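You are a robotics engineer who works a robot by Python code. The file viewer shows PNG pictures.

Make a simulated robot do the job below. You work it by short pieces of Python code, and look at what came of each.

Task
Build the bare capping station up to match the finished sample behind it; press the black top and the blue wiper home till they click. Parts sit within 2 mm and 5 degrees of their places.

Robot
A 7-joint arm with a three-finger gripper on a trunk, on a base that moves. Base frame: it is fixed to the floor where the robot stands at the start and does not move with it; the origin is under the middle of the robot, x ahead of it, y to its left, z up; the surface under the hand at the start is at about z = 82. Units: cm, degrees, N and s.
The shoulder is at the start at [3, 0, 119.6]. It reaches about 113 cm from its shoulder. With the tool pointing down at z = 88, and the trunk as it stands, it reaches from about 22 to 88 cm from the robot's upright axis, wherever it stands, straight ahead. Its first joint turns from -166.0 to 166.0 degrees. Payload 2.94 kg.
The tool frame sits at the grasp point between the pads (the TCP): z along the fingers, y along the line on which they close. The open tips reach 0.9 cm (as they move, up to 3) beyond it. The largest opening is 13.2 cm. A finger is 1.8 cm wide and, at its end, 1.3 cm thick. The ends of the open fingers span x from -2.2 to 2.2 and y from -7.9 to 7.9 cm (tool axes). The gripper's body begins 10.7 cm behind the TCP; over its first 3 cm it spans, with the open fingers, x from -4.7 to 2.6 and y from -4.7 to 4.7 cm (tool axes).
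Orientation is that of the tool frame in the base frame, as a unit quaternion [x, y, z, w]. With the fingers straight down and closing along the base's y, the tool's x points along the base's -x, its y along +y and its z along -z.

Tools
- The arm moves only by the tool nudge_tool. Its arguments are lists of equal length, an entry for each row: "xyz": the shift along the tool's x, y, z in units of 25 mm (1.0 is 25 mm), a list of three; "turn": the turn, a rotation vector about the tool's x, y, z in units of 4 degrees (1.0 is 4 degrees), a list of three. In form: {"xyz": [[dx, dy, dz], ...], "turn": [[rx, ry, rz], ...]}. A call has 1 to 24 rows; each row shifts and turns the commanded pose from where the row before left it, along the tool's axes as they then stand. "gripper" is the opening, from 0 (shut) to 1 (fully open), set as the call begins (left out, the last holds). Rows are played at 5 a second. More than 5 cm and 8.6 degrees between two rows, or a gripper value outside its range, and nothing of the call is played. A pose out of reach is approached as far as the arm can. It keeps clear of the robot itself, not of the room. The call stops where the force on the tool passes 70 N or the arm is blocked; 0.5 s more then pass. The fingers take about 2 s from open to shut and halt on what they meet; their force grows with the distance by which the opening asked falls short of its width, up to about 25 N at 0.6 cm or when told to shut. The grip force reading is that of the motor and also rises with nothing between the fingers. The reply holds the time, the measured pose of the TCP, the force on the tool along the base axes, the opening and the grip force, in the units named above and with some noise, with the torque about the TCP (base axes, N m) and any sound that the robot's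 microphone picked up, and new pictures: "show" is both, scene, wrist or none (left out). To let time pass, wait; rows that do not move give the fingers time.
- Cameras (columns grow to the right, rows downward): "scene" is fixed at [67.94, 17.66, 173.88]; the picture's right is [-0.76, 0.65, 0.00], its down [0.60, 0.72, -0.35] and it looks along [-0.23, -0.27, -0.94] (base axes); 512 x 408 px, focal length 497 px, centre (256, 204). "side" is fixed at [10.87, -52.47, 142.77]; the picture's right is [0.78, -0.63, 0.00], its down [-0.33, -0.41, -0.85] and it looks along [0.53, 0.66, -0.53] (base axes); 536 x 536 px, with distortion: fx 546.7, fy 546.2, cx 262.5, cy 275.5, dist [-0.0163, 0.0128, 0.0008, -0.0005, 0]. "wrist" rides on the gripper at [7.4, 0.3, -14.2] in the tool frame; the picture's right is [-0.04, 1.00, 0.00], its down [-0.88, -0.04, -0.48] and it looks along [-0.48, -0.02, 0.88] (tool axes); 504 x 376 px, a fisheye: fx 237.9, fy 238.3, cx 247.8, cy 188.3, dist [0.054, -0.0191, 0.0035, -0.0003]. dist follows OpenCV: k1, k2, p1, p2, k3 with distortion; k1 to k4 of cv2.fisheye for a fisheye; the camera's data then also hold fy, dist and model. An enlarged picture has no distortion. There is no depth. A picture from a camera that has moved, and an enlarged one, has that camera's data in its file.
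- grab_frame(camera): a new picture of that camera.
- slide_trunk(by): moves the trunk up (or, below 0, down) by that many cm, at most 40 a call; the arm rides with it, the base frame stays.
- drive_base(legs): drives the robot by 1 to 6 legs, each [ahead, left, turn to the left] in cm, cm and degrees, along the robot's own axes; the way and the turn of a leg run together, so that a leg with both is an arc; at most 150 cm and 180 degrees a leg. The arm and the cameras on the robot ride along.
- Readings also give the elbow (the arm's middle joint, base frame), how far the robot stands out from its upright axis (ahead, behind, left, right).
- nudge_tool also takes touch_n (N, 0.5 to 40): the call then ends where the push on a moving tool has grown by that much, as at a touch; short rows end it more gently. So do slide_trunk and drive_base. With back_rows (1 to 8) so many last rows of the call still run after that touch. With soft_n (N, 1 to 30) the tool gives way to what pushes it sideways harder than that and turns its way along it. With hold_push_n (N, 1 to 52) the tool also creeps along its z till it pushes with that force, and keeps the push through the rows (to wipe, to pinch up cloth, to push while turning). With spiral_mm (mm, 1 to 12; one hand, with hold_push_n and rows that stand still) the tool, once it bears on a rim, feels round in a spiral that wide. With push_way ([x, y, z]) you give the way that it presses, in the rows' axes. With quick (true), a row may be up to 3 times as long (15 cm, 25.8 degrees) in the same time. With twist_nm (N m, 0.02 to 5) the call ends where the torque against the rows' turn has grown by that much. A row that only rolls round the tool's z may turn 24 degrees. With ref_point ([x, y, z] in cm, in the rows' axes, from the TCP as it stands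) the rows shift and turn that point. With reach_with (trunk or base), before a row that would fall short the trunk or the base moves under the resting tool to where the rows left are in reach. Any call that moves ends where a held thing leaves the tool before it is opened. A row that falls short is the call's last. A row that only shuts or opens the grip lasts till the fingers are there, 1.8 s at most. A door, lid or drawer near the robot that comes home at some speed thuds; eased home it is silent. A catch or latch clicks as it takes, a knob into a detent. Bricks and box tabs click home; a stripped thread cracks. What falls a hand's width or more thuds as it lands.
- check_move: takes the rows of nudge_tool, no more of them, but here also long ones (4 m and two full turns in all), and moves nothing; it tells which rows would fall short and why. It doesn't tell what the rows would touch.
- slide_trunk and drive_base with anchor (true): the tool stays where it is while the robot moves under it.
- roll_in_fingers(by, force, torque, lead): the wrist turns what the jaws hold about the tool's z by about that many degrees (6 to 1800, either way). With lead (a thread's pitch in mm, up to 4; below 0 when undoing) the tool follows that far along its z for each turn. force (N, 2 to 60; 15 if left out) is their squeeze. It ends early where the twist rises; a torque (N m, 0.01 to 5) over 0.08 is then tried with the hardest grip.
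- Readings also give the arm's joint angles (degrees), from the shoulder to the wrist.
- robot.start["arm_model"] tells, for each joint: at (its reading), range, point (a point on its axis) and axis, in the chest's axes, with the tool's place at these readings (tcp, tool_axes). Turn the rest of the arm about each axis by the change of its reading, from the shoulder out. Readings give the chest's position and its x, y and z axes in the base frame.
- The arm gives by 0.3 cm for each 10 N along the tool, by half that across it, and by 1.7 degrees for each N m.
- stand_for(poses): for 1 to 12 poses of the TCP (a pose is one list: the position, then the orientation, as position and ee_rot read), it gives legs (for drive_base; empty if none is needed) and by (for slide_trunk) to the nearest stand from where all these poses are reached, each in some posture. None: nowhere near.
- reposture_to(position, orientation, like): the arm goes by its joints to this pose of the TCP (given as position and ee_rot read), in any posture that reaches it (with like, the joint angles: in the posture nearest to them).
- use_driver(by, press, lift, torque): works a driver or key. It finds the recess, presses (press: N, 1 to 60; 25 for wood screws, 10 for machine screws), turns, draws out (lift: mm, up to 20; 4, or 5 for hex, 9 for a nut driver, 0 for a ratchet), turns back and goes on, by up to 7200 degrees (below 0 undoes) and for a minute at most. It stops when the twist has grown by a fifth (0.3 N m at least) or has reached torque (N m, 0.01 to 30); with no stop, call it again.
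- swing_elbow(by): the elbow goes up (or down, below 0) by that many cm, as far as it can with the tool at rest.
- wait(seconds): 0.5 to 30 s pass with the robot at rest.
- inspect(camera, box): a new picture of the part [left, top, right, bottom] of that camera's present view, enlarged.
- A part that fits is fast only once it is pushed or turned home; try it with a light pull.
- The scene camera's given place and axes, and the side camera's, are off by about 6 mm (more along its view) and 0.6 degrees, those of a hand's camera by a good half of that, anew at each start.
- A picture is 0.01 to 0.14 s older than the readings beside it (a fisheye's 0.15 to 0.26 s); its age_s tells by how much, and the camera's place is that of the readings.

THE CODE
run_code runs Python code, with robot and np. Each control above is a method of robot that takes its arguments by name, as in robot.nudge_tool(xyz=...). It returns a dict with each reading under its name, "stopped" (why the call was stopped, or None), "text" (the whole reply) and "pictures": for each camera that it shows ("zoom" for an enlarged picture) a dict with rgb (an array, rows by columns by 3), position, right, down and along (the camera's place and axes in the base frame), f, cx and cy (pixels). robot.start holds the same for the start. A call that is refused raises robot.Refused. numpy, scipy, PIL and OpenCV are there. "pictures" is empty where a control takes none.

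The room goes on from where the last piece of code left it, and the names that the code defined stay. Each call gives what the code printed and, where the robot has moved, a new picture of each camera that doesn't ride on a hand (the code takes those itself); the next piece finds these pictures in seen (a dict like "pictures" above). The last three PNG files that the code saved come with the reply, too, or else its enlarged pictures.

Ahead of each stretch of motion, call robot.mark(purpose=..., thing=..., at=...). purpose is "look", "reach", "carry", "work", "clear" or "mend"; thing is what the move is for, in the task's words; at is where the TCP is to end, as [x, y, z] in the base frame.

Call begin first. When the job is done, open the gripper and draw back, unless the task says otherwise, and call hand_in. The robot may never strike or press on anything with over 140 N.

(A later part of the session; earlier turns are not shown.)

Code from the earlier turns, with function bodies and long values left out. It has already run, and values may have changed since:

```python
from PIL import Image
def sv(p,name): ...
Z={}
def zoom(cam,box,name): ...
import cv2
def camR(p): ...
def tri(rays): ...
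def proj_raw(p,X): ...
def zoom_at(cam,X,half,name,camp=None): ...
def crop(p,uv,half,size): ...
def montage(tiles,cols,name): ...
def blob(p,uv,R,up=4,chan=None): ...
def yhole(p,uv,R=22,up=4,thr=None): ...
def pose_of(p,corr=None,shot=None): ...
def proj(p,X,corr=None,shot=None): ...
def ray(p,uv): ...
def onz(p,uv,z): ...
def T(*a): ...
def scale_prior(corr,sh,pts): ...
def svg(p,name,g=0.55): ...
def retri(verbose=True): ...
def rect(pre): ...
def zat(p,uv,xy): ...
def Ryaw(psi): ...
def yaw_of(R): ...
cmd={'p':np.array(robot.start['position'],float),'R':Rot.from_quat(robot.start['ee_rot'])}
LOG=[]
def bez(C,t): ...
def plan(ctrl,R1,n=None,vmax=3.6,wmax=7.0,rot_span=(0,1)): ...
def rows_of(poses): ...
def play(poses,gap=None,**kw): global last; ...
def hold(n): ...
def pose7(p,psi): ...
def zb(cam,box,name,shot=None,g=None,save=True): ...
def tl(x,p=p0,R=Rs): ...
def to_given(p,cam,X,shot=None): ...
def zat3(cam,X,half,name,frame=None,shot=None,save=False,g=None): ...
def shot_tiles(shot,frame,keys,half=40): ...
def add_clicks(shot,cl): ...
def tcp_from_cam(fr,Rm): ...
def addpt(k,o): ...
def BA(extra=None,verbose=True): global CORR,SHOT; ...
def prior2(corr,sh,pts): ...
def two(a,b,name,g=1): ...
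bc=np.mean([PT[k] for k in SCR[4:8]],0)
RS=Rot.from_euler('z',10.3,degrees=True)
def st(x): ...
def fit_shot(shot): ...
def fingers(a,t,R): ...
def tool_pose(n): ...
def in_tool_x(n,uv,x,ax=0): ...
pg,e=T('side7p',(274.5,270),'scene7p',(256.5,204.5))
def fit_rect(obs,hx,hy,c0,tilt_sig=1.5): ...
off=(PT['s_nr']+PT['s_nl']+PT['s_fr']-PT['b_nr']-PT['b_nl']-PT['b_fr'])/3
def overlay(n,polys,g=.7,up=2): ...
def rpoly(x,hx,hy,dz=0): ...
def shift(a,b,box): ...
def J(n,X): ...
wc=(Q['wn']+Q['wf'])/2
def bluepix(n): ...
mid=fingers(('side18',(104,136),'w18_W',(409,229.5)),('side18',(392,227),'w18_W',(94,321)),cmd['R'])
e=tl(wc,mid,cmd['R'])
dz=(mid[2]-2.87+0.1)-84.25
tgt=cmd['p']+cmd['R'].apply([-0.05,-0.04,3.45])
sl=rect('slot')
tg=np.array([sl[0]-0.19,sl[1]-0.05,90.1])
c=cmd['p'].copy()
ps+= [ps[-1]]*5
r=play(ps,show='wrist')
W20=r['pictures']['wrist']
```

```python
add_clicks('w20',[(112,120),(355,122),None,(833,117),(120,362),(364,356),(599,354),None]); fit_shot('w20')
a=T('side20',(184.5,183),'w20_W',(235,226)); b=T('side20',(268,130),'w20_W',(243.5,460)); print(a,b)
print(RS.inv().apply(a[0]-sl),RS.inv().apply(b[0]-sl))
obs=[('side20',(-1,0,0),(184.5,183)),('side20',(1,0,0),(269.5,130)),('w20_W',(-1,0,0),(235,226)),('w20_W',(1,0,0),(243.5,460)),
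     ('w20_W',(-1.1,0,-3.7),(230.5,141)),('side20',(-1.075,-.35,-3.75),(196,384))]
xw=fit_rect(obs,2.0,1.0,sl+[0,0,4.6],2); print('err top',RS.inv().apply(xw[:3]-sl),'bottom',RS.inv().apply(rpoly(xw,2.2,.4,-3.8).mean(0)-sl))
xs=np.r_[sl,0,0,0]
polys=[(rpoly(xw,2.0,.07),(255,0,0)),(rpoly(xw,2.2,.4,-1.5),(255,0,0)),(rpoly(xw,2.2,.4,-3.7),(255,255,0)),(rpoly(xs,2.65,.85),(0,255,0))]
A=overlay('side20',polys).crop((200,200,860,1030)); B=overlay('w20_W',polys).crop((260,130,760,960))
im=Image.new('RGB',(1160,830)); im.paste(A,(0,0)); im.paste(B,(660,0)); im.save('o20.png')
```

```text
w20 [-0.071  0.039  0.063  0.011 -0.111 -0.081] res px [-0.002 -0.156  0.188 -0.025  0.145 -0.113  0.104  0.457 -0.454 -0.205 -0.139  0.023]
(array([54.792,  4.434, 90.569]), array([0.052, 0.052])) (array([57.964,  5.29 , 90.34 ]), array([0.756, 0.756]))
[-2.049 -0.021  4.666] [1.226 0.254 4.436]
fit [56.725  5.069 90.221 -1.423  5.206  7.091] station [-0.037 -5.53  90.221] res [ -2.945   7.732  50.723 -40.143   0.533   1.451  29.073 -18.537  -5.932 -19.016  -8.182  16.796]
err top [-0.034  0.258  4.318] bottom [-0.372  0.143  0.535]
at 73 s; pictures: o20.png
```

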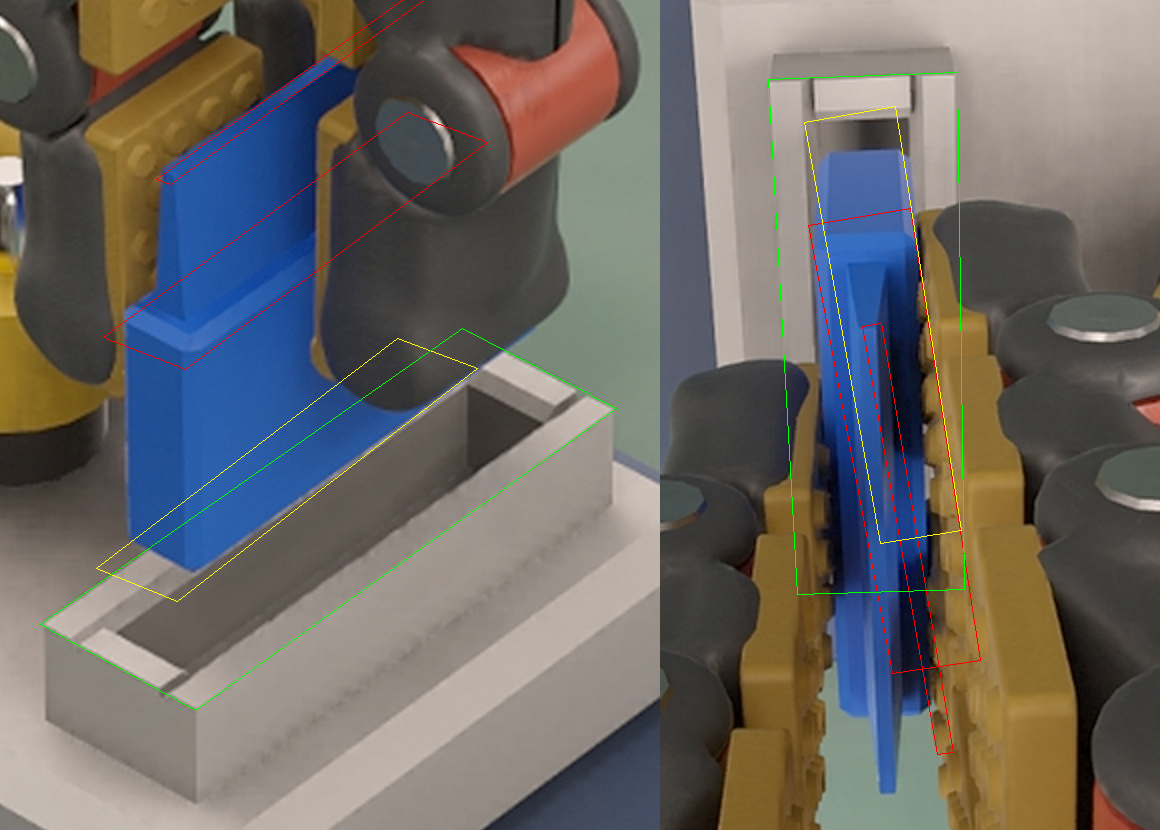

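```python
obs=[('side20',(-1,0,0),(184.5,183)),('w20_W',(1,0,0),(243.5,461)),('w20_W',(-1,0,-1.4),(233.5,196.5)),('side20',(-1,0,-1.4),(184.5,257)),
     ('w20_W',(-1.1,0,-3.7),(231,140.5)),('side20',(-1.075,-.35,-3.75),(196,384)),('w20_W',(1.05,0,-1.4),(242,422))]
xw=fit_rect(obs,2.0,1.0,sl+[0,0,4.6],1); print('err top',RS.inv().apply(xw[:3]-sl),'bottom',RS.inv().apply(rpoly(xw,2.2,.4,-3.8).mean(0)-sl))
polys=[(rpoly(xw,2.0,.07),(255,0,0)),(rpoly(xw,2.2,.4,-1.5),(255,0,0)),(rpoly(xw,2.2,.4,-3.7),(255,255,0)),(rpoly(xs,2.65,.85),(0,255,0))]
A=overlay('side20',polys).crop((200,200,860,1030)); B=overlay('w20_W',polys).crop((260,130,760,960))
im=Image.new('RGB',(1160,830)); im.paste(A,(0,0)); im.paste(B,(660,0)); im.save('o20.png')
print('sample blade',[st(T(*a)[0]-off) for a in [('side_SW',(224,231),'scene_SW',(378,80)),('side_SW',(378,126),'scene_SW',(163,331))]],st(sl))
```

```text
fit [56.799  4.811 90.541  0.005  0.207  0.453] station [-0.011 -5.797 90.541] res [-1.088  1.296 -0.147  0.749 -1.237  1.359 -0.47  -1.604 -0.173  0.939 -0.823  1.171  0.242 -0.97 ]
err top [-0.007 -0.009  4.638] bottom [-0.021 -0.008  0.838]
sample blade [array([-2.04 , -5.832, 88.752]), array([ 1.864, -5.869, 88.781])] [-0.004 -5.788 85.903]
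at 73 s; pictures: o20.png
```

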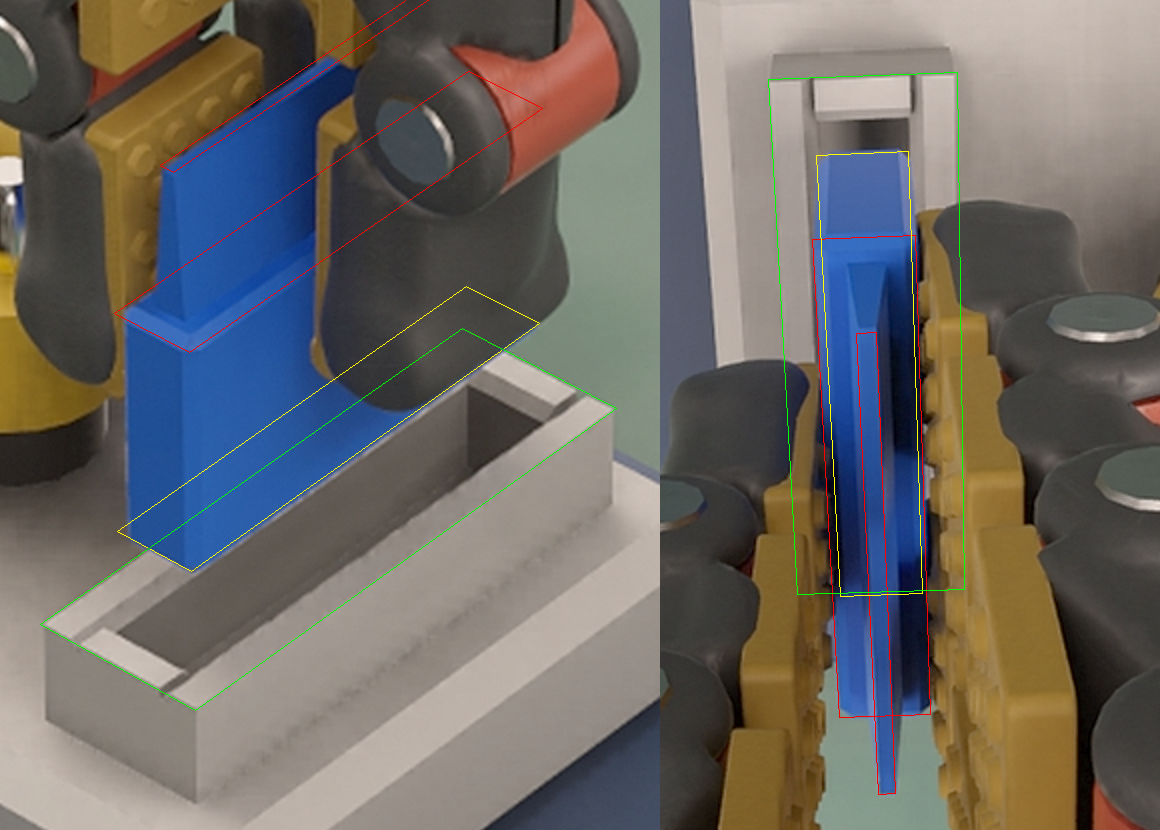

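```python
c=cmd['p'].copy(); dl=RS.apply([-0.02,0.06,0]); Rr=Ryaw(10.2)
robot.mark(purpose='work',thing='blue wiper',at=[sl[0],sl[1],88.65])
ps=[(c+dl*f+[0,0,-z],Rr) for f,z in [(0.6,.15),(1,.42),(1,.7),(1,.95),(1,1.2),(1,1.45),(1,1.65),(1,1.82),(1,1.97),(1,2.1)]]; ps+=[ps[-1]]*3
r=play(ps,touch_n=16,show='wrist')
zat3('side',sl+[0,0,1.8],26,'side21'); zb('wrist',[200,110,310,220],'w21_W','w21',save=False); two('side21','w21_W','v21.png',0.75)
print(proj('side21',[sl*[1,1,0]+RS.apply([-2,0,z]) for z in (88.7,88.9,89.1)]))
```

```text
clock: 76.1
position: [56.8, 4.85, 88.56]
ee_rot: [-0.089, 0.996, -0.001, 0.002]
ft_force: [-0.4, -0.5, 8.2]
mean force: [0.44, -0.84, 8.32]
moment: [-0.02, 0.06, 0.04]
finger_gap: 0.75
gripper_force: 25.1
joint angles: [-5.1, 20.7, 36.4, 92.3, -0.2, 30.1, -4.8]
elbow: [31.77, 2.53, 149.15]
joints allow a turn about the tool's z of: [170.0, -160.0]
trunk travel left (down, up): [-26.0, 28.0]
robot x, y, heading: [0.2, 0.1, 0.2]
stands out: [62.3, 27.0, 27.6, 27.0]
chest position: [0.49, 0.08, 119.48]
chest axes: [[1.0, 0.0, -0.004], [0.0, 1.0, -0.0012], [0.004, 0.0012, 1.0]]
heard: snap
>> cmd [56.583  4.826 88.   ] meas-cmd [0.217 0.024 0.56 ] rot err [-0.094 -0.238  0.012] stopped None
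[[183.651 276.924]
 [183.532 266.913]
 [183.413 256.879]]
at 76 s; pictures: scene, side, v21.png
```

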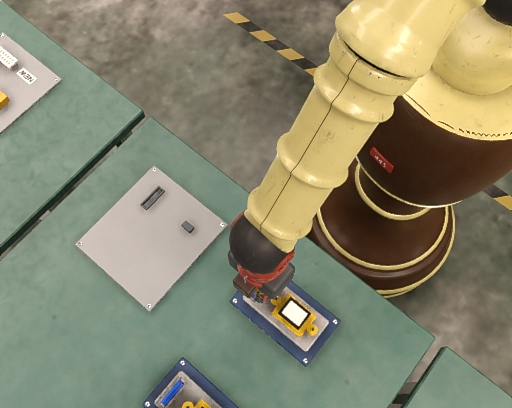

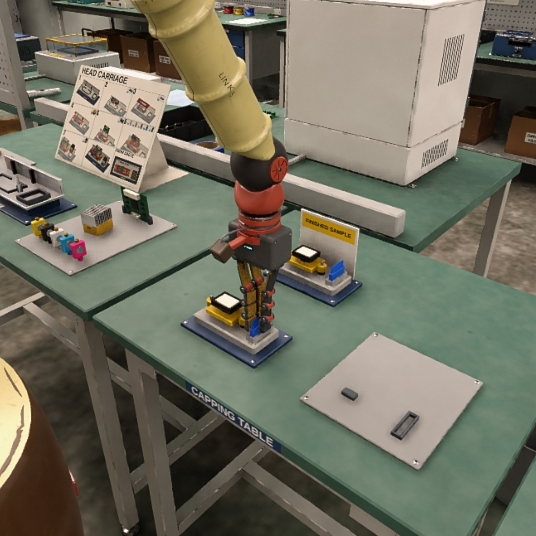

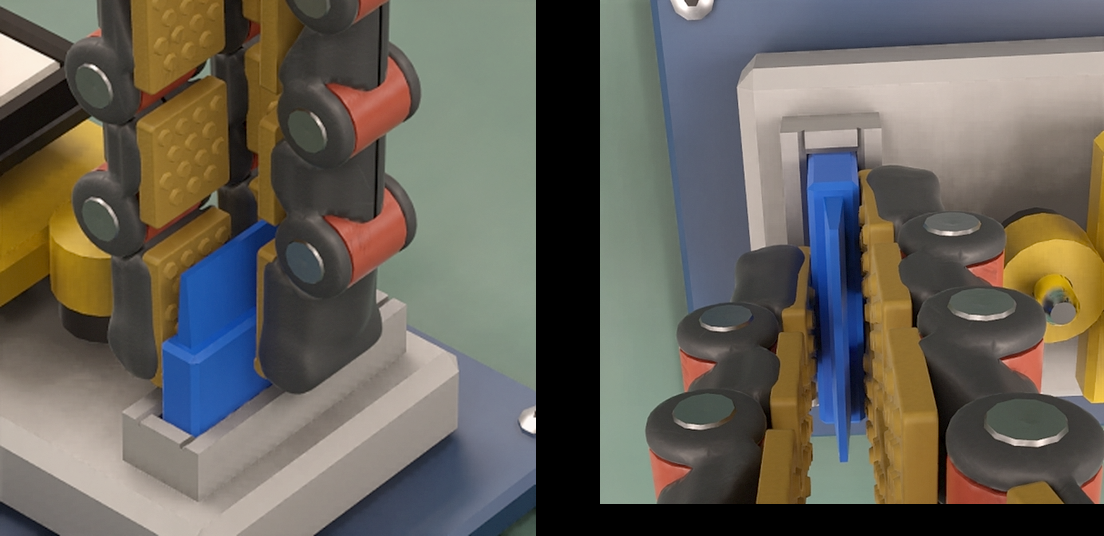

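```python
c=cmd['p'].copy(); Rr=cmd['R']; wseat=c.copy()
robot.mark(purpose='work',thing='blue wiper',at=[sl[0],sl[1],88.7])
r=play([(c+[0,0,z],Rr) for z in (.18,.34,.48,.48,.48,.48)])
zat3('side',sl+[0,0,1.8],26,'side22'); print(shift('side21','side22',(170,255,250,400)))
```

```text
clock: 77.4
position: [56.8, 4.85, 88.56]
ee_rot: [-0.089, 0.996, -0.001, 0.003]
ft_force: [6.2, -0.2, -3.0]
mean force: [4.22, -0.23, -3.25]
moment: [0.02, -0.1, -0.01]
finger_gap: 0.75
gripper_force: 25.0
joint angles: [-5.1, 20.3, 36.5, 92.7, -0.2, 29.9, -4.8]
elbow: [31.64, 2.78, 149.31]
joints allow a turn about the tool's z of: [170.0, -160.0]
trunk travel left (down, up): [-26.0, 28.0]
robot x, y, heading: [0.21, 0.1, 0.2]
stands out: [62.3, 27.0, 27.7, 27.0]
chest position: [0.62, 0.16, 119.49]
chest axes: [[1.0, 0.0, -0.0059], [0.0, 1.0, -0.0013], [0.0059, 0.0013, 1.0]]
>> cmd [56.583  4.826 88.48 ] meas-cmd [0.217 0.024 0.08 ] rot err [-0.084 -0.353  0.012] stopped None
(array([0., 0.]), 0.9963902235031128)
at 77 s; pictures: scene, side, 277_zoom.png
```

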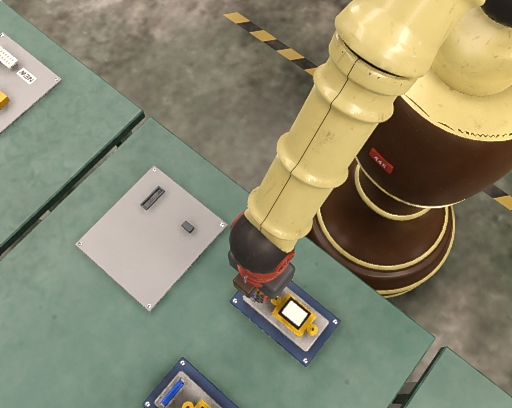

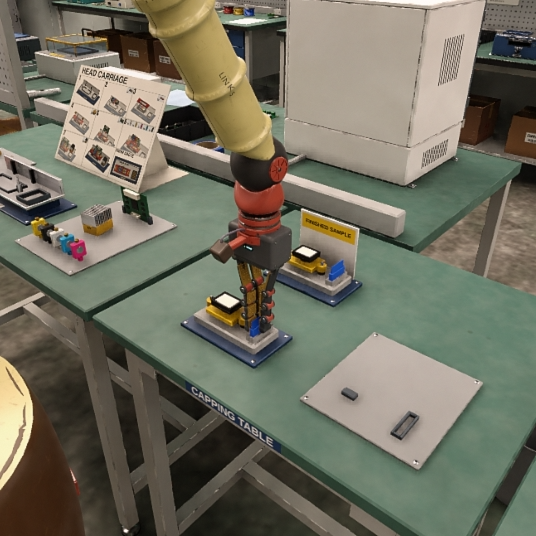

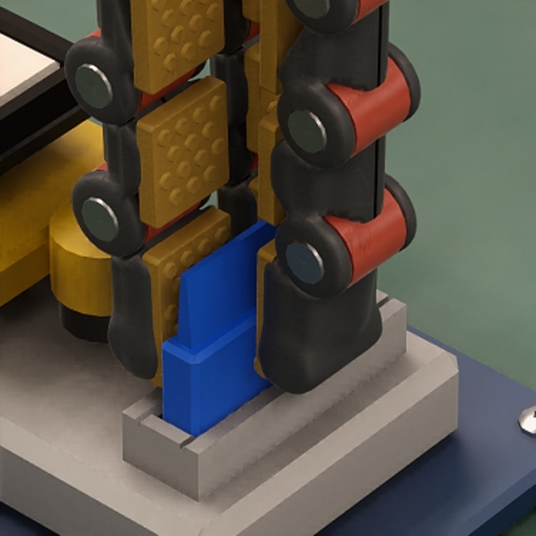

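```python
c=wseat+[0,0,.35]; Rr=cmd['R']
robot.mark(purpose='clear',thing='blue wiper',at=[50.2,-7.0,106.3])
ps=[(c,Rr)]*4+[(c+[0,0,z],Rr) for z in (.4,1.4,2.7,3.9,4.6)]
r=play(ps,gap=1.6)
c=cmd['p'].copy()
r=play(plan([c+[0,0,7],[54,0,105],[50,-7,106]],Rr,vmax=3.6),gap=13.2,show='wrist'); W23=r['pictures']['wrist']
bcx=bc+[0,0,3.2]
zat3('side',bcx,56,'sideF',save=False); zat3('side',bcx+off,50,'sideFS',save=False); two('sideF','sideFS','vF.png',.75)
zat3('side',pg+[0,0,.5],27,'sideFk'); zat3('scene',pg+[0,0,.5],25,'sceneFk'); two('sideFk','sceneFk','vFk.png',.6)
zat3('side',sl+[0,0,1.2],22,'sideFw'); zat3('scene',sl+[0,0,1],18,'sceneFw'); two('sideFw','sceneFw','vFw.png',.8)
```

```text
clock: 79.6
position: [56.72, 4.83, 93.29]
ee_rot: [-0.089, 0.996, -0.001, 0.002]
ft_force: [0.8, 0.1, 0.7]
moment: [-0.02, -0.03, 0.0]
finger_gap: 1.59
gripper_force: 0.0
joint angles: [-5.2, 16.4, 34.5, 94.3, -0.2, 34.4, -4.7]
elbow: [29.05, 2.1, 151.84]
joints allow a turn about the tool's z of: [170.0, -160.0]
trunk travel left (down, up): [-26.0, 28.0]
robot x, y, heading: [0.2, 0.1, 0.2]
stands out: [62.2, 27.0, 27.7, 27.0]
chest position: [0.45, 0.25, 119.5]
chest axes: [[1.0, 0.0, -0.0046], [0.0, 1.0, -0.0013], [0.0046, 0.0013, 1.0]]
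heard: pop
>> cmd [56.583  4.826 92.95 ] meas-cmd [0.137 0.004 0.34 ] rot err [-0.094 -0.238  0.012] stopped None
clock: 81.8
position: [50.0, -7.02, 106.4]
ee_rot: [-0.09, 0.996, -0.001, 0.002]
ft_force: [-0.7, 0.5, 0.5]
moment: [0.02, -0.01, 0.0]
finger_gap: 13.16
gripper_force: 0.1
joint angles: [8.6, -0.3, 30.1, 104.6, 0.0, 45.2, -18.9]
elbow: [17.38, -2.25, 159.27]
joints allow a turn about the tool's z of: [190.0, -150.0]
trunk travel left (down, up): [-26.0, 28.0]
robot x, y, heading: [0.2, 0.1, 0.2]
stands out: [55.7, 27.0, 27.5, 27.0]
chest position: [0.39, 0.1, 119.5]
chest axes: [[1.0, 0.0, -0.0036], [0.0, 1.0, -0.0004], [0.0036, 0.0004, 1.0]]
>> cmd [ 50.  -7. 106.] meas-cmd [ 0.   -0.02  0.4 ] rot err [-0.094 -0.238  0.127] stopped None
at 82 s; pictures: scene, side, vF.png, vFk.png, vFw.png
```

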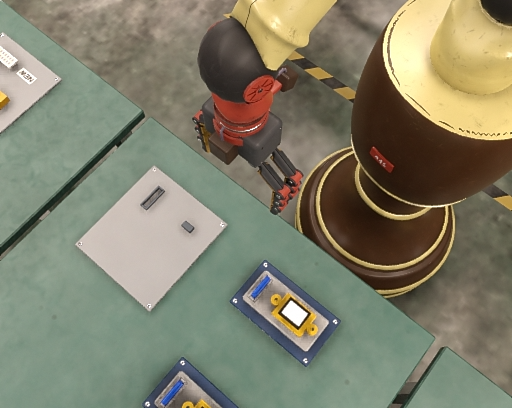

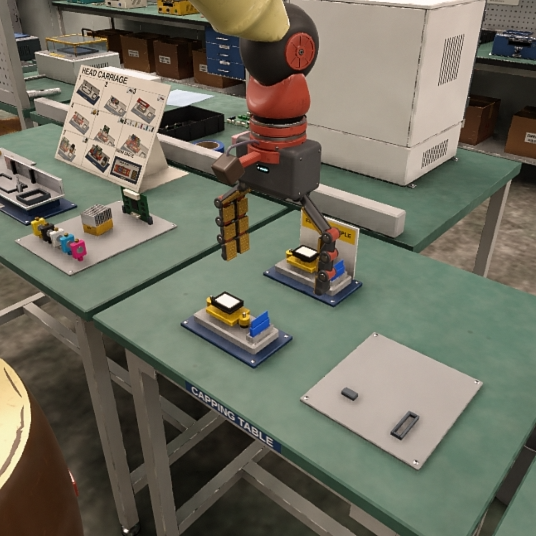

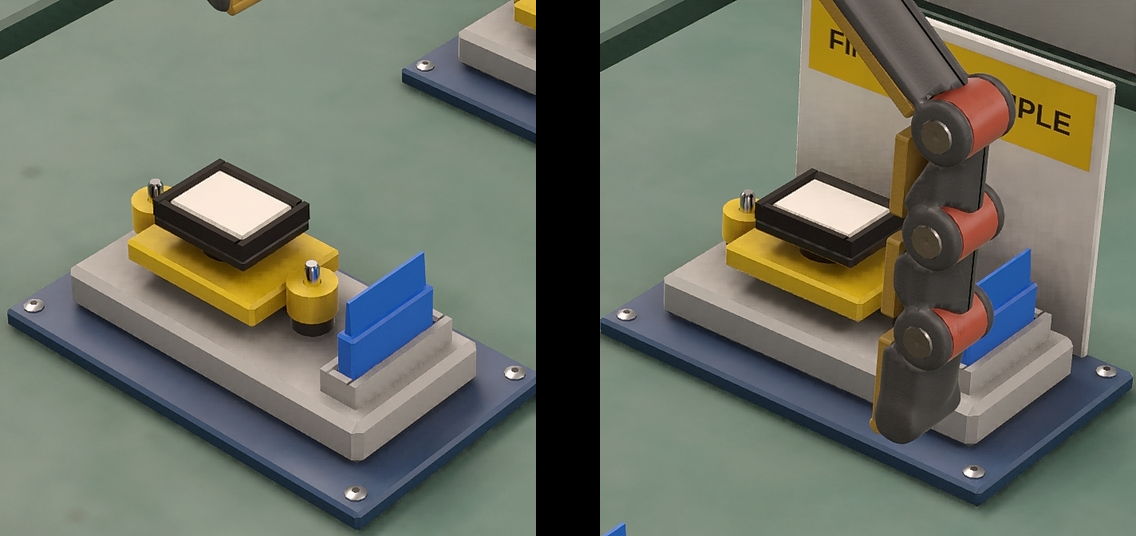

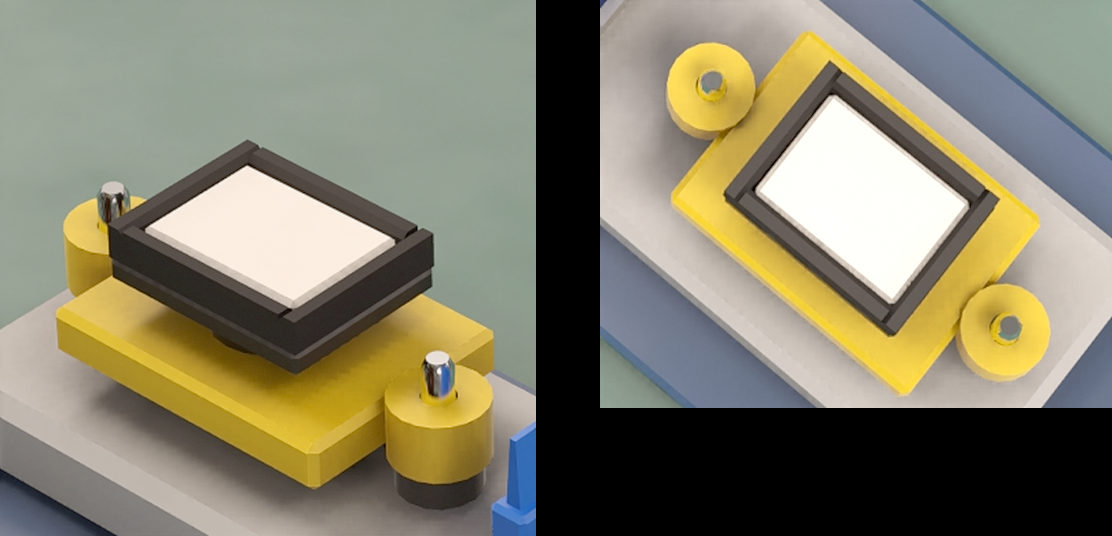

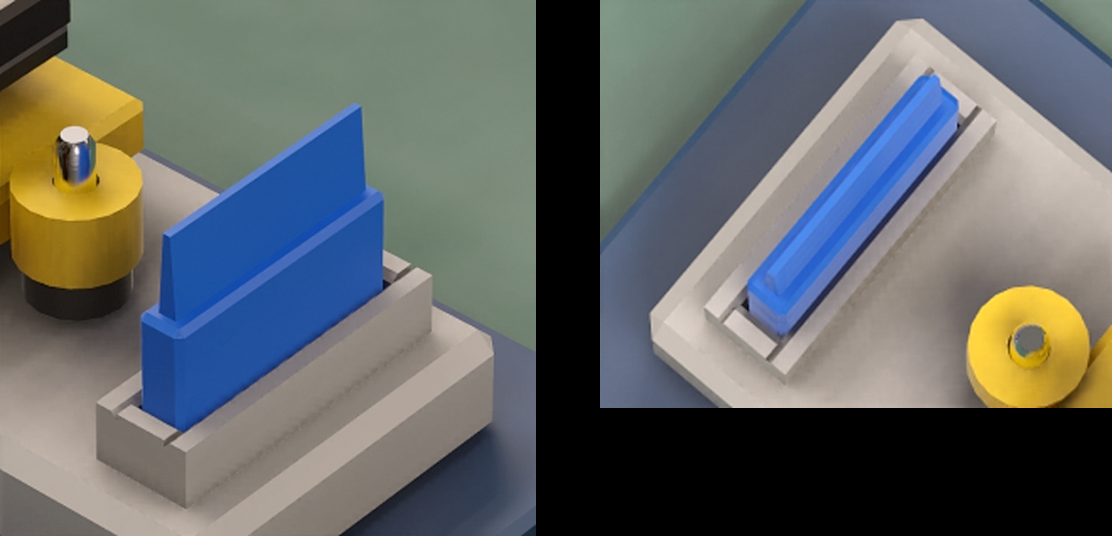

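```python
a=T('sideFw',(167.5,236),'sceneFw',(335,78)); b=T('sideFw',(357,105),'sceneFw',(171,276)); print('wiper',st(a[0]),st(b[0]),a[1],b[1])
print('side only now',zat('sideFw',(167.5,236),sl+RS.apply([-2,0,0])),'snapped',zat('side22',(184,273),sl+RS.apply([-2,0,0])))
def warp_to(a,b):
    A,B=Z[a],Z[b]; s=B['f']/A['f']; M_=np.array([[s,0,B['cx']-.5-s*(A['cx']-.5)],[0,s,B['cy']-.5-s*(A['cy']-.5)]])
    q=dict(B); q['rgb']=cv2.warpAffine(np.asarray(A['rgb']).astype(np.uint8),M_,B['rgb'].shape[1::-1],flags=cv2.INTER_CUBIC); Z[a+'_w']=q; return a+'_w'
n=warp_to('side22','sideFw'); two(n,'sideFw','cmp.png',.8)
print('wiper shift',shift(n,'sideFw',(150,240,230,370)),'slot shift',shift(n,'sideFw',(90,440,260,520)))
obs=[('sideFk',(-1,-1,0),(295,322)),('sideFk',(1,-1,0),(434,234)),('sideFk',(1,1,0),(248,139)),('sideFk',(-1,1,0),(109,223)),
     ('sceneFk',(-1,-1,0),(230,61)),('sceneFk',(-1,1,0),(399,199)),('sceneFk',(1,1,0),(295,332)),('sceneFk',(1,-1,0),(125,192))]
xkF=fit_rect(obs,1.795,2.29,pg+[0,0,1.3],5)
n2=warp_to('side17','sideFk'); print('black shift since the pad',shift(n2,'sideFk',(250,220,440,380)))
```

```text
wiper [-2.007 -5.779 88.802] [ 1.976 -5.759 88.81 ] [0.003 0.003] [0.001 0.001]
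side only now (np.float64(88.806), np.float64(0.012)) snapped (np.float64(88.778), np.float64(0.006))
wiper shift (array([  7.5 , 105.25]), 0.615510880947113) slot shift (array([0.  , 0.75]), 0.9834988117218018)
fit [55.46  12.276 88.609  0.181  0.479  0.188] station [ 0.007  1.787 88.609] res [-0.728  0.408  0.677 -0.262 -0.324 -0.045 -2.572  0.001 -1.547 -1.384  0.997 -0.022 -0.42   2.189 -2.549 -0.391]
black shift since the pad (array([0., 0.]), 0.9947956204414368)
at 82 s; pictures: cmp.png
```

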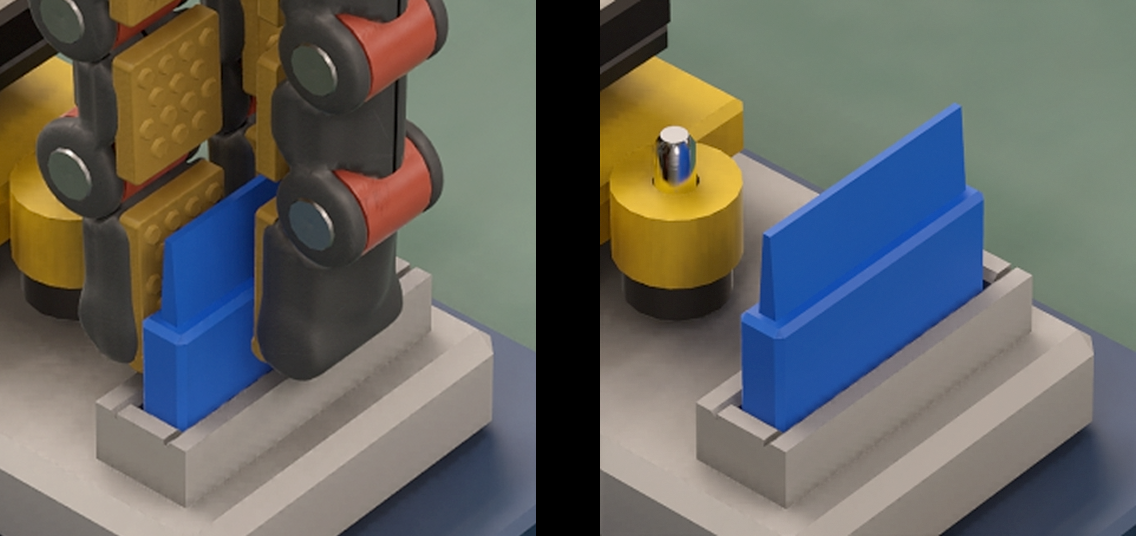

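```python
print([(rr['clock'],rr.get('heard')) for _,_,rr in LOG if rr.get('heard')])
Rr=cmd['R']; tg=wseat+[0.03,-0.03,3.4]
robot.mark(purpose='mend',thing='blue wiper',at=[sl[0],sl[1],88.65])
c=cmd['p'].copy()
ps=plan([[54,0,104.5],tg+[0,0,6],tg],Rr,n=13); ps+=[ps[-1]]*3
r=play(ps,gap=1.7,show='wrist'); W24=r['pictures']['wrist']
zat3('side',sl+[0,0,3.3],30,'side24'); zb('wrist',[200,110,310,220],'w24_W','w24',save=False); two('side24','w24_W','v24.png',0.75)
shot_tiles('w24',W24,['b_nl','b_nr','b_fl','t_nl','t_fl','s_nr'])
```

```text
[(35.9, 'snap'), (76.1, 'snap'), (79.6, 'pop')]
clock: 85.1
position: [56.79, 4.77, 91.66]
ee_rot: [-0.088, 0.996, -0.002, -0.001]
ft_force: [-0.2, -0.1, 0.2]
mean force: [-0.09, -0.01, -0.44]
moment: [0.0, 0.03, 0.01]
finger_gap: 1.66
gripper_force: 0.1
joint angles: [-5.1, 17.9, 35.2, 93.2, -0.2, 33.5, -4.8]
elbow: [30.31, 2.68, 151.19]
joints allow a turn about the tool's z of: [170.0, -160.0]
trunk travel left (down, up): [-26.0, 28.0]
robot x, y, heading: [0.2, 0.1, 0.2]
stands out: [62.5, 27.0, 27.7, 27.0]
chest position: [0.58, 0.15, 119.54]
chest axes: [[1.0, 0.0, -0.0047], [0.0, 1.0, -0.0013], [0.0047, 0.0013, 1.0]]
>> cmd [56.613  4.796 91.4  ] meas-cmd [ 0.177 -0.026  0.26 ] rot err [-0.238  0.094 -0.102] stopped None
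at 85 s; pictures: scene, side, v24.png, m_w24.png
```

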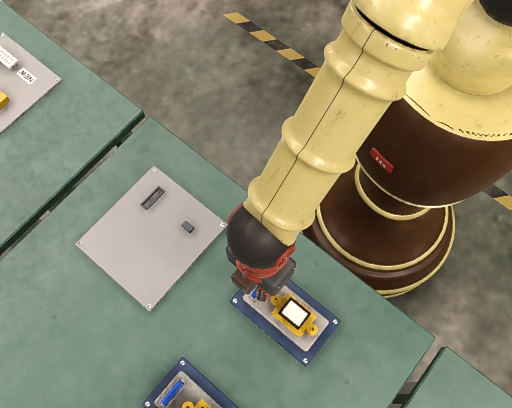

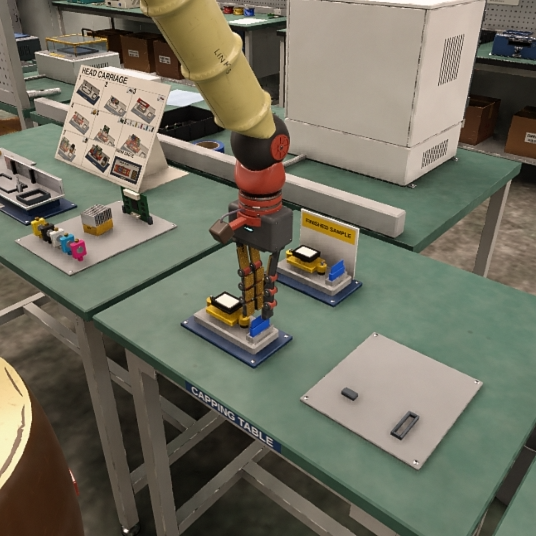

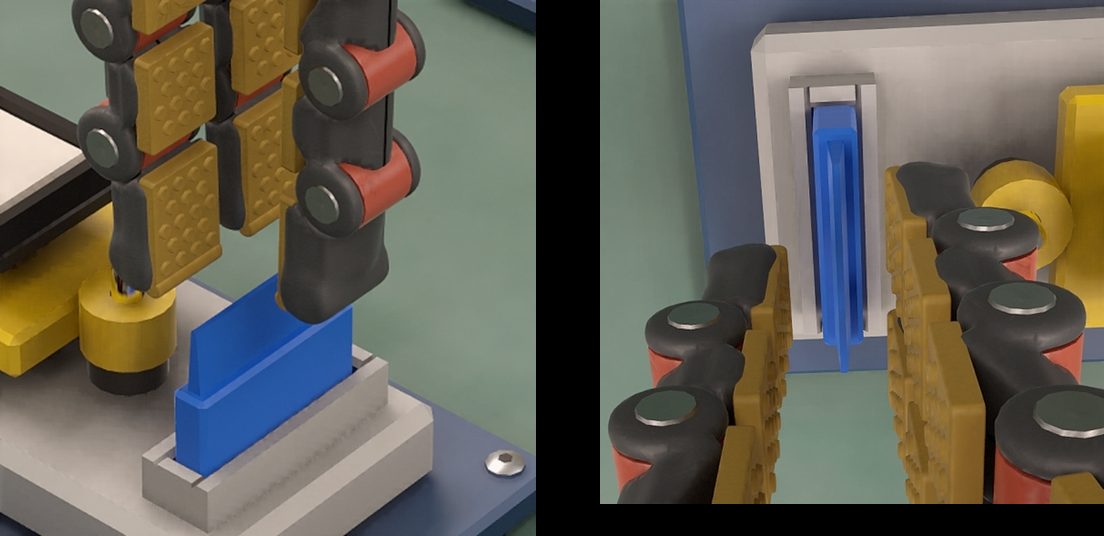

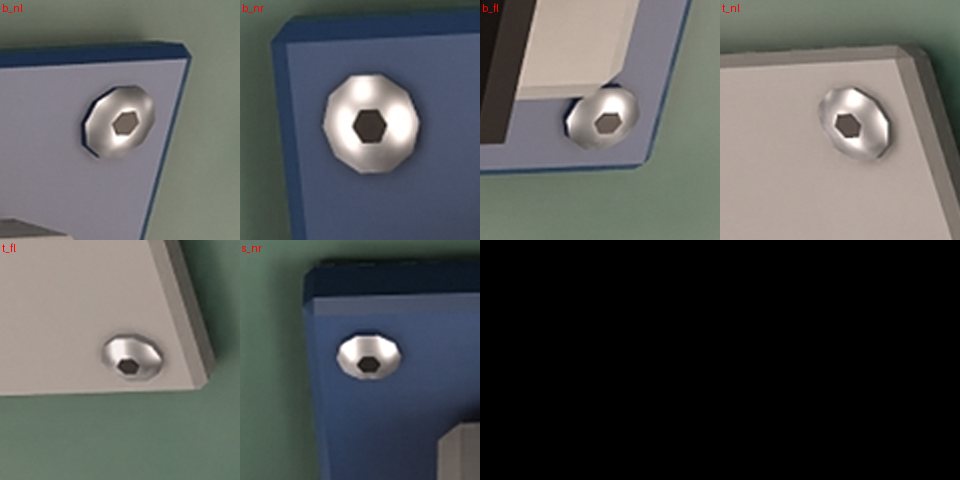

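```python
add_clicks('w24',[(125,124),(370,126),(608,123),(847,125),(128,366),(368,364)]); fit_shot('w24')
p24,R24=tool_pose('w24_W'); p20,R20=tool_pose('w20_W'); print(tl(sl,p24,R24),tl(sl,p20,R20))
e=tl(sl,p24,R24)-tl(sl,p20,R20); assert abs(e[0])<.3 and abs(e[1])<.25
tgt=cmd['p']+cmd['R'].apply([e[0]*.7,e[1]*.7,3.1])
r=play(plan([tgt],cmd['R'],n=6),touch_n=4)
if not r['stopped']:
    r=play(hold(5),gap=0.2)
    c=cmd['p'].copy(); Rr=cmd['R']; wgrip=c.copy()
    r=play([(c+[0,0,z],Rr) for z in (.08,.18,.35,.65,.95,1.15,1.25,1.25,1.25)],touch_n=3,show='wrist'); W25=r['pictures']['wrist']
    zat3('side',sl+[0,0,1.8],26,'side25'); zb('wrist',[200,110,310,220],'w25_W','w25',save=False); two('side25','w25_W','v25.png',0.75)
```

```text
w24 [-0.006 -0.092  0.002  0.026  0.077 -0.067] res px [ 0.135 -0.152  0.144  0.212 -0.015 -0.238  0.008  0.278 -0.368 -0.443 -0.019  0.222]
[0.034 0.059 5.894] [0.006 0.011 4.719]
clock: 87.1
position: [56.82, 4.93, 88.63]
ee_rot: [-0.088, 0.996, -0.002, -0.001]
ft_force: [0.7, 0.4, 0.4]
moment: [0.0, 0.02, 0.04]
finger_gap: 1.66
gripper_force: 0.1
joint angles: [-5.2, 20.4, 36.7, 92.3, -0.3, 30.4, -4.7]
elbow: [31.77, 2.55, 149.21]
joints allow a turn about the tool's z of: [170.0, -160.0]
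trunk travel left (down, up): [-26.0, 28.0]
robot x, y, heading: [0.2, 0.1, 0.2]
stands out: [62.3, 27.0, 27.7, 27.0]
chest position: [0.59, 0.16, 119.54]
chest axes: [[1.0, 0.0, -0.0049], [0.0, 1.0, -0.0014], [0.0049, 0.0014, 1.0]]
>> cmd [56.588  4.826 88.3  ] meas-cmd [0.232 0.104 0.33 ] rot err [-0.238  0.094 -0.102] stopped None
clock: 88.8
position: [56.83, 4.88, 88.58]
ee_rot: [-0.088, 0.996, -0.002, -0.002]
ft_force: [-0.4, 0.5, 0.6]
mean force: [-0.08, 0.01, 0.02]
moment: [-0.02, 0.02, 0.01]
finger_gap: 0.8
gripper_force: 25.0
joint angles: [-5.2, 20.4, 36.7, 92.3, -0.4, 30.5, -4.6]
elbow: [31.82, 2.78, 148.87]
joints allow a turn about the tool's z of: [170.0, -160.0]
trunk travel left (down, up): [-26.0, 28.0]
robot x, y, heading: [0.2, 0.1, 0.2]
stands out: [62.3, 27.0, 27.7, 27.0]
chest position: [0.59, 0.15, 119.54]
chest axes: [[1.0, 0.0, -0.0049], [0.0, 1.0, -0.0013], [0.0049, 0.0013, 1.0]]
>> cmd [56.588  4.826 88.3  ] meas-cmd [0.242 0.054 0.28 ] rot err [-0.249  0.208 -0.102] stopped None
clock: 90.8
position: [56.77, 4.83, 89.87]
ee_rot: [-0.088, 0.996, -0.002, -0.002]
ft_force: [0.9, 0.9, -0.1]
mean force: [0.26, 0.32, 0.04]
moment: [0.02, 0.0, -0.01]
finger_gap: 0.8
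gripper_force: 24.8
joint angles: [-5.1, 19.3, 36.1, 92.7, -0.4, 31.6, -4.6]
elbow: [31.23, 2.22, 150.05]
joints allow a turn about the tool's z of: [170.0, -160.0]
trunk travel left (down, up): [-26.0, 28.0]
robot x, y, heading: [0.2, 0.1, 0.2]
stands out: [62.4, 27.0, 27.7, 27.0]
chest position: [0.59, 0.15, 119.54]
chest axes: [[1.0, 0.0, -0.0049], [0.0, 1.0, -0.0013], [0.0049, 0.0013, 1.0]]
>> cmd [56.588  4.826 89.55 ] meas-cmd [0.182 0.004 0.32 ] rot err [-0.249  0.208 -0.102] stopped None
at 91 s; pictures: scene, side, v25.png
```

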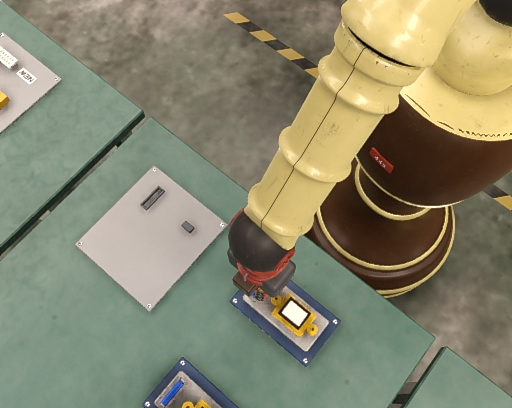

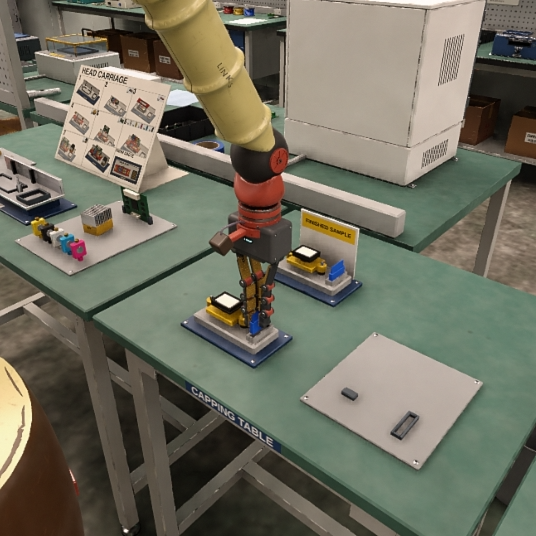

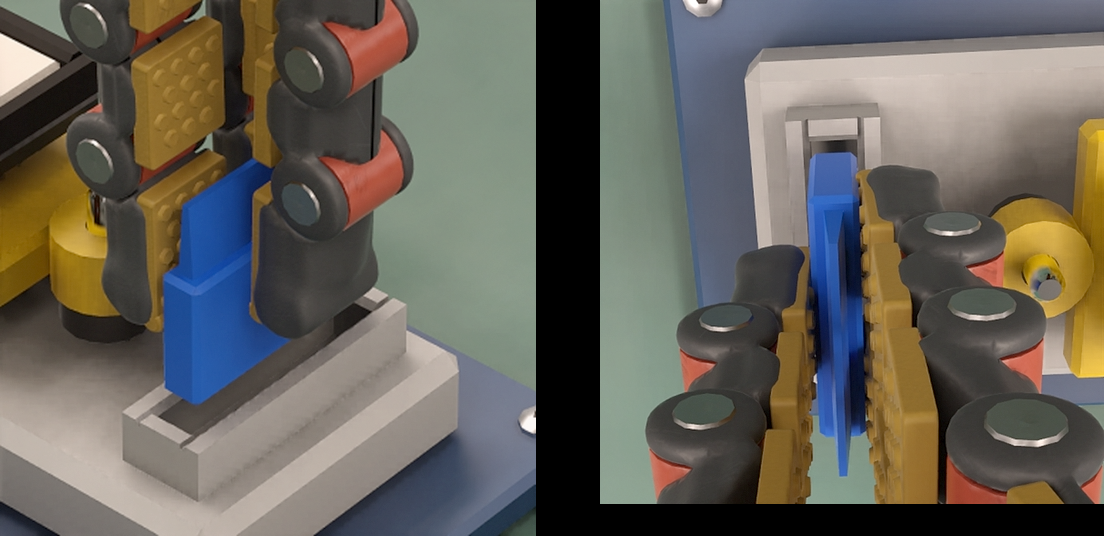

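```python
shot_tiles('w25',W25,['b_nl','b_nr','b_fl','t_nl','t_fl','s_nr'])
```

```text
at 91 s; pictures: m_w25.png
```

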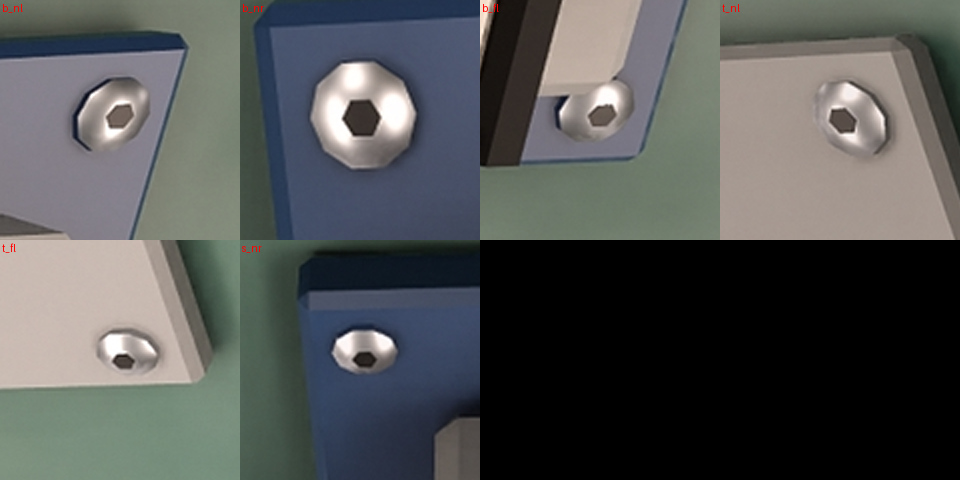

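```python
add_clicks('w25',[(120,116),(361,118),(602,116),(842,120),(123,361),(364,359)]); fit_shot('w25')
obs=[('side25',(-1,0,0),(186,203)),('w25_W',(1,0,0),(243.5,476)),('w25_W',(-1,0,-1.4),(234.5,209.5)),('side25',(-1,0,-1.4),(186,277)),
     ('w25_W',(-1.1,0,-3.7),(232,153)),('side25',(-1.075,-.35,-3.75),(197,403)),('w25_W',(1.05,0,-1.4),(242,436))]
xw=fit_rect(obs,2.0,1.0,sl+[0,0,4.3],1); eb=rpoly(xw,2.2,.4,-3.8).mean(0)-sl; print('bottom',RS.inv().apply(eb))
assert np.abs(eb[:2]).max()<0.12
D=xw[2]-88.76; print(D); assert 1.1<D<1.55
c=cmd['p'].copy(); Rr=cmd['R']; dl=-eb*[1,1,0]*0.7
ps=[(c+dl*f+[0,0,-z],Rr) for f,z in [(0.7,.15),(1,.38),(1,.62),(1,.86),(1,D-.3),(1,D-.12),(1,D+.05),(1,D+.2),(1,D+.3)]]; ps+=[ps[-1]]*3
r=play(ps,touch_n=16)
zat3('side',sl+[0,0,1.8],26,'side26',save=True,g=.75); print(shift('side22','side26',(170,265,240,400)))
```

```text
w25 [ 0.045 -0.014  0.035  0.03   0.083 -0.101] res px [ 0.013 -0.127  0.134  0.106  0.085 -0.074 -0.035  0.146 -0.049 -0.141 -0.245  0.029]
fit [56.836  4.794 90.132 -0.046  0.114 -0.279] station [ 0.023 -5.821 90.132] res [-1.     1.339 -0.232  0.871 -1.002  1.019 -0.246 -1.951  0.281  0.215 -0.166  1.292  0.309 -0.797]
bottom [ 0.019 -0.036  0.428]
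1.3716082769120845
clock: 93.4
position: [56.81, 4.81, 88.41]
ee_rot: [-0.089, 0.996, -0.002, -0.001]
ft_force: [-4.2, -2.4, 7.0]
mean force: [-4.2, -3.18, 6.89]
moment: [-0.1, 0.12, 0.01]
finger_gap: 0.8
gripper_force: 25.1
joint angles: [-5.2, 20.8, 36.7, 92.0, -0.4, 30.4, -4.6]
elbow: [31.88, 2.49, 148.86]
joints allow a turn about the tool's z of: [170.0, -160.0]
trunk travel left (down, up): [-26.0, 28.0]
robot x, y, heading: [0.2, 0.1, 0.2]
stands out: [62.3, 27.0, 27.6, 27.0]
chest position: [0.37, 0.03, 119.58]
chest axes: [[1.0, 0.0, -0.0035], [0.0, 1.0, -0.0008], [0.0035, 0.0008, 1.0]]
heard: snap
>> cmd [56.57   4.848 87.878] meas-cmd [ 0.24  -0.038  0.532] rot err [-0.238  0.094  0.012] stopped None
(array([0.25, 0.  ]), 0.9506707191467285)
at 93 s; pictures: scene, side, side26.png
```

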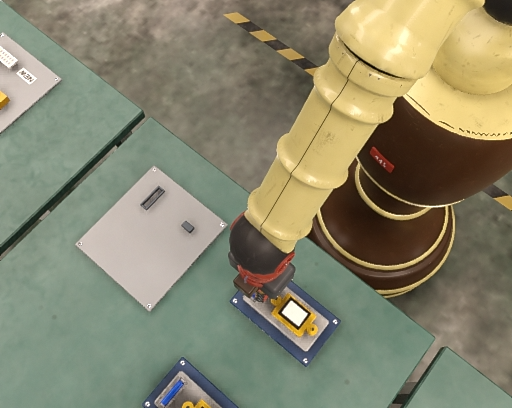

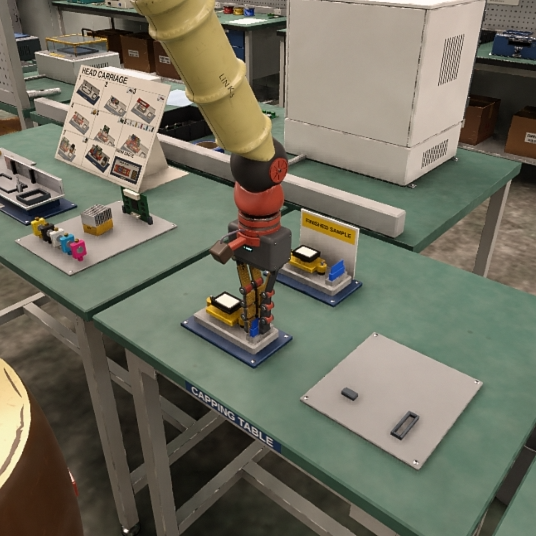

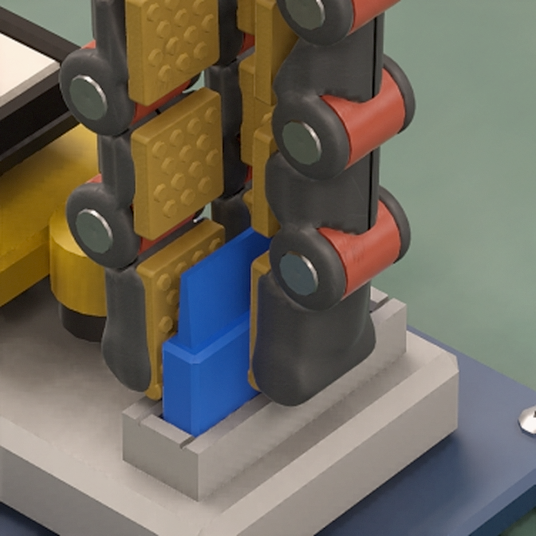

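```python
c=cmd['p'].copy(); Rr=cmd['R']
robot.mark(purpose='clear',thing='blue wiper',at=[52.0,-4.0,103.3])
d=np.array([-0.045,-0.06,0.2])
r=play([(c+d*f,Rr) for f in (.5,1,1,1)])
if not r.get('heard'):
    r=play(hold(4),gap=1.7,show='wrist')
    zat3('side',sl+[0,0,1.8],26,'side27'); zb('wrist',[200,110,310,220],'w27_W','w27',save=False); two('side27','w27_W','v27.png',0.75)
    print(shift('side26','side27',(170,280,240,400)))
```

```text
clock: 94.3
position: [56.81, 4.81, 88.42]
ee_rot: [-0.089, 0.996, -0.001, -0.001]
ft_force: [-2.7, -0.4, 2.4]
mean force: [-3.12, -1.57, 2.22]
moment: [-0.08, 0.04, -0.01]
finger_gap: 0.8
gripper_force: 25.2
joint angles: [-5.1, 20.6, 36.8, 92.2, -0.2, 30.2, -4.9]
elbow: [32.05, 2.64, 149.06]
joints allow a turn about the tool's z of: [170.0, -160.0]
trunk travel left (down, up): [-26.0, 28.0]
robot x, y, heading: [0.2, 0.1, 0.2]
stands out: [62.3, 27.0, 27.6, 27.0]
chest position: [0.57, 0.11, 119.51]
chest axes: [[1.0, 0.0001, -0.0042], [-0.0001, 1.0, -0.0011], [0.0042, 0.0011, 1.0]]
>> cmd [56.525  4.788 88.078] meas-cmd [0.285 0.022 0.342] rot err [-0.124  0.104  0.012] stopped None
clock: 95.9
position: [56.85, 4.82, 88.36]
ee_rot: [-0.089, 0.996, -0.002, -0.001]
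ft_force: [-0.1, 0.4, -0.4]
mean force: [-0.91, -0.25, 0.5]
moment: [-0.01, 0.0, 0.0]
finger_gap: 1.7
gripper_force: 0.1
joint angles: [-5.1, 20.6, 36.8, 92.2, -0.2, 30.2, -4.8]
elbow: [32.05, 2.64, 149.06]
joints allow a turn about the tool's z of: [170.0, -160.0]
trunk travel left (down, up): [-26.0, 28.0]
robot x, y, heading: [0.2, 0.1, 0.2]
stands out: [62.3, 27.0, 27.7, 27.0]
chest position: [0.63, 0.12, 119.49]
chest axes: [[1.0, 0.0, -0.0049], [0.0, 1.0, -0.0013], [0.0049, 0.0013, 1.0]]
>> cmd [56.525  4.788 88.078] meas-cmd [0.325 0.032 0.282] rot err [-0.238  0.094  0.012] stopped None
(array([-0.25,  0.  ]), 0.9406238198280334)
at 96 s; pictures: scene, side, v27.png
```

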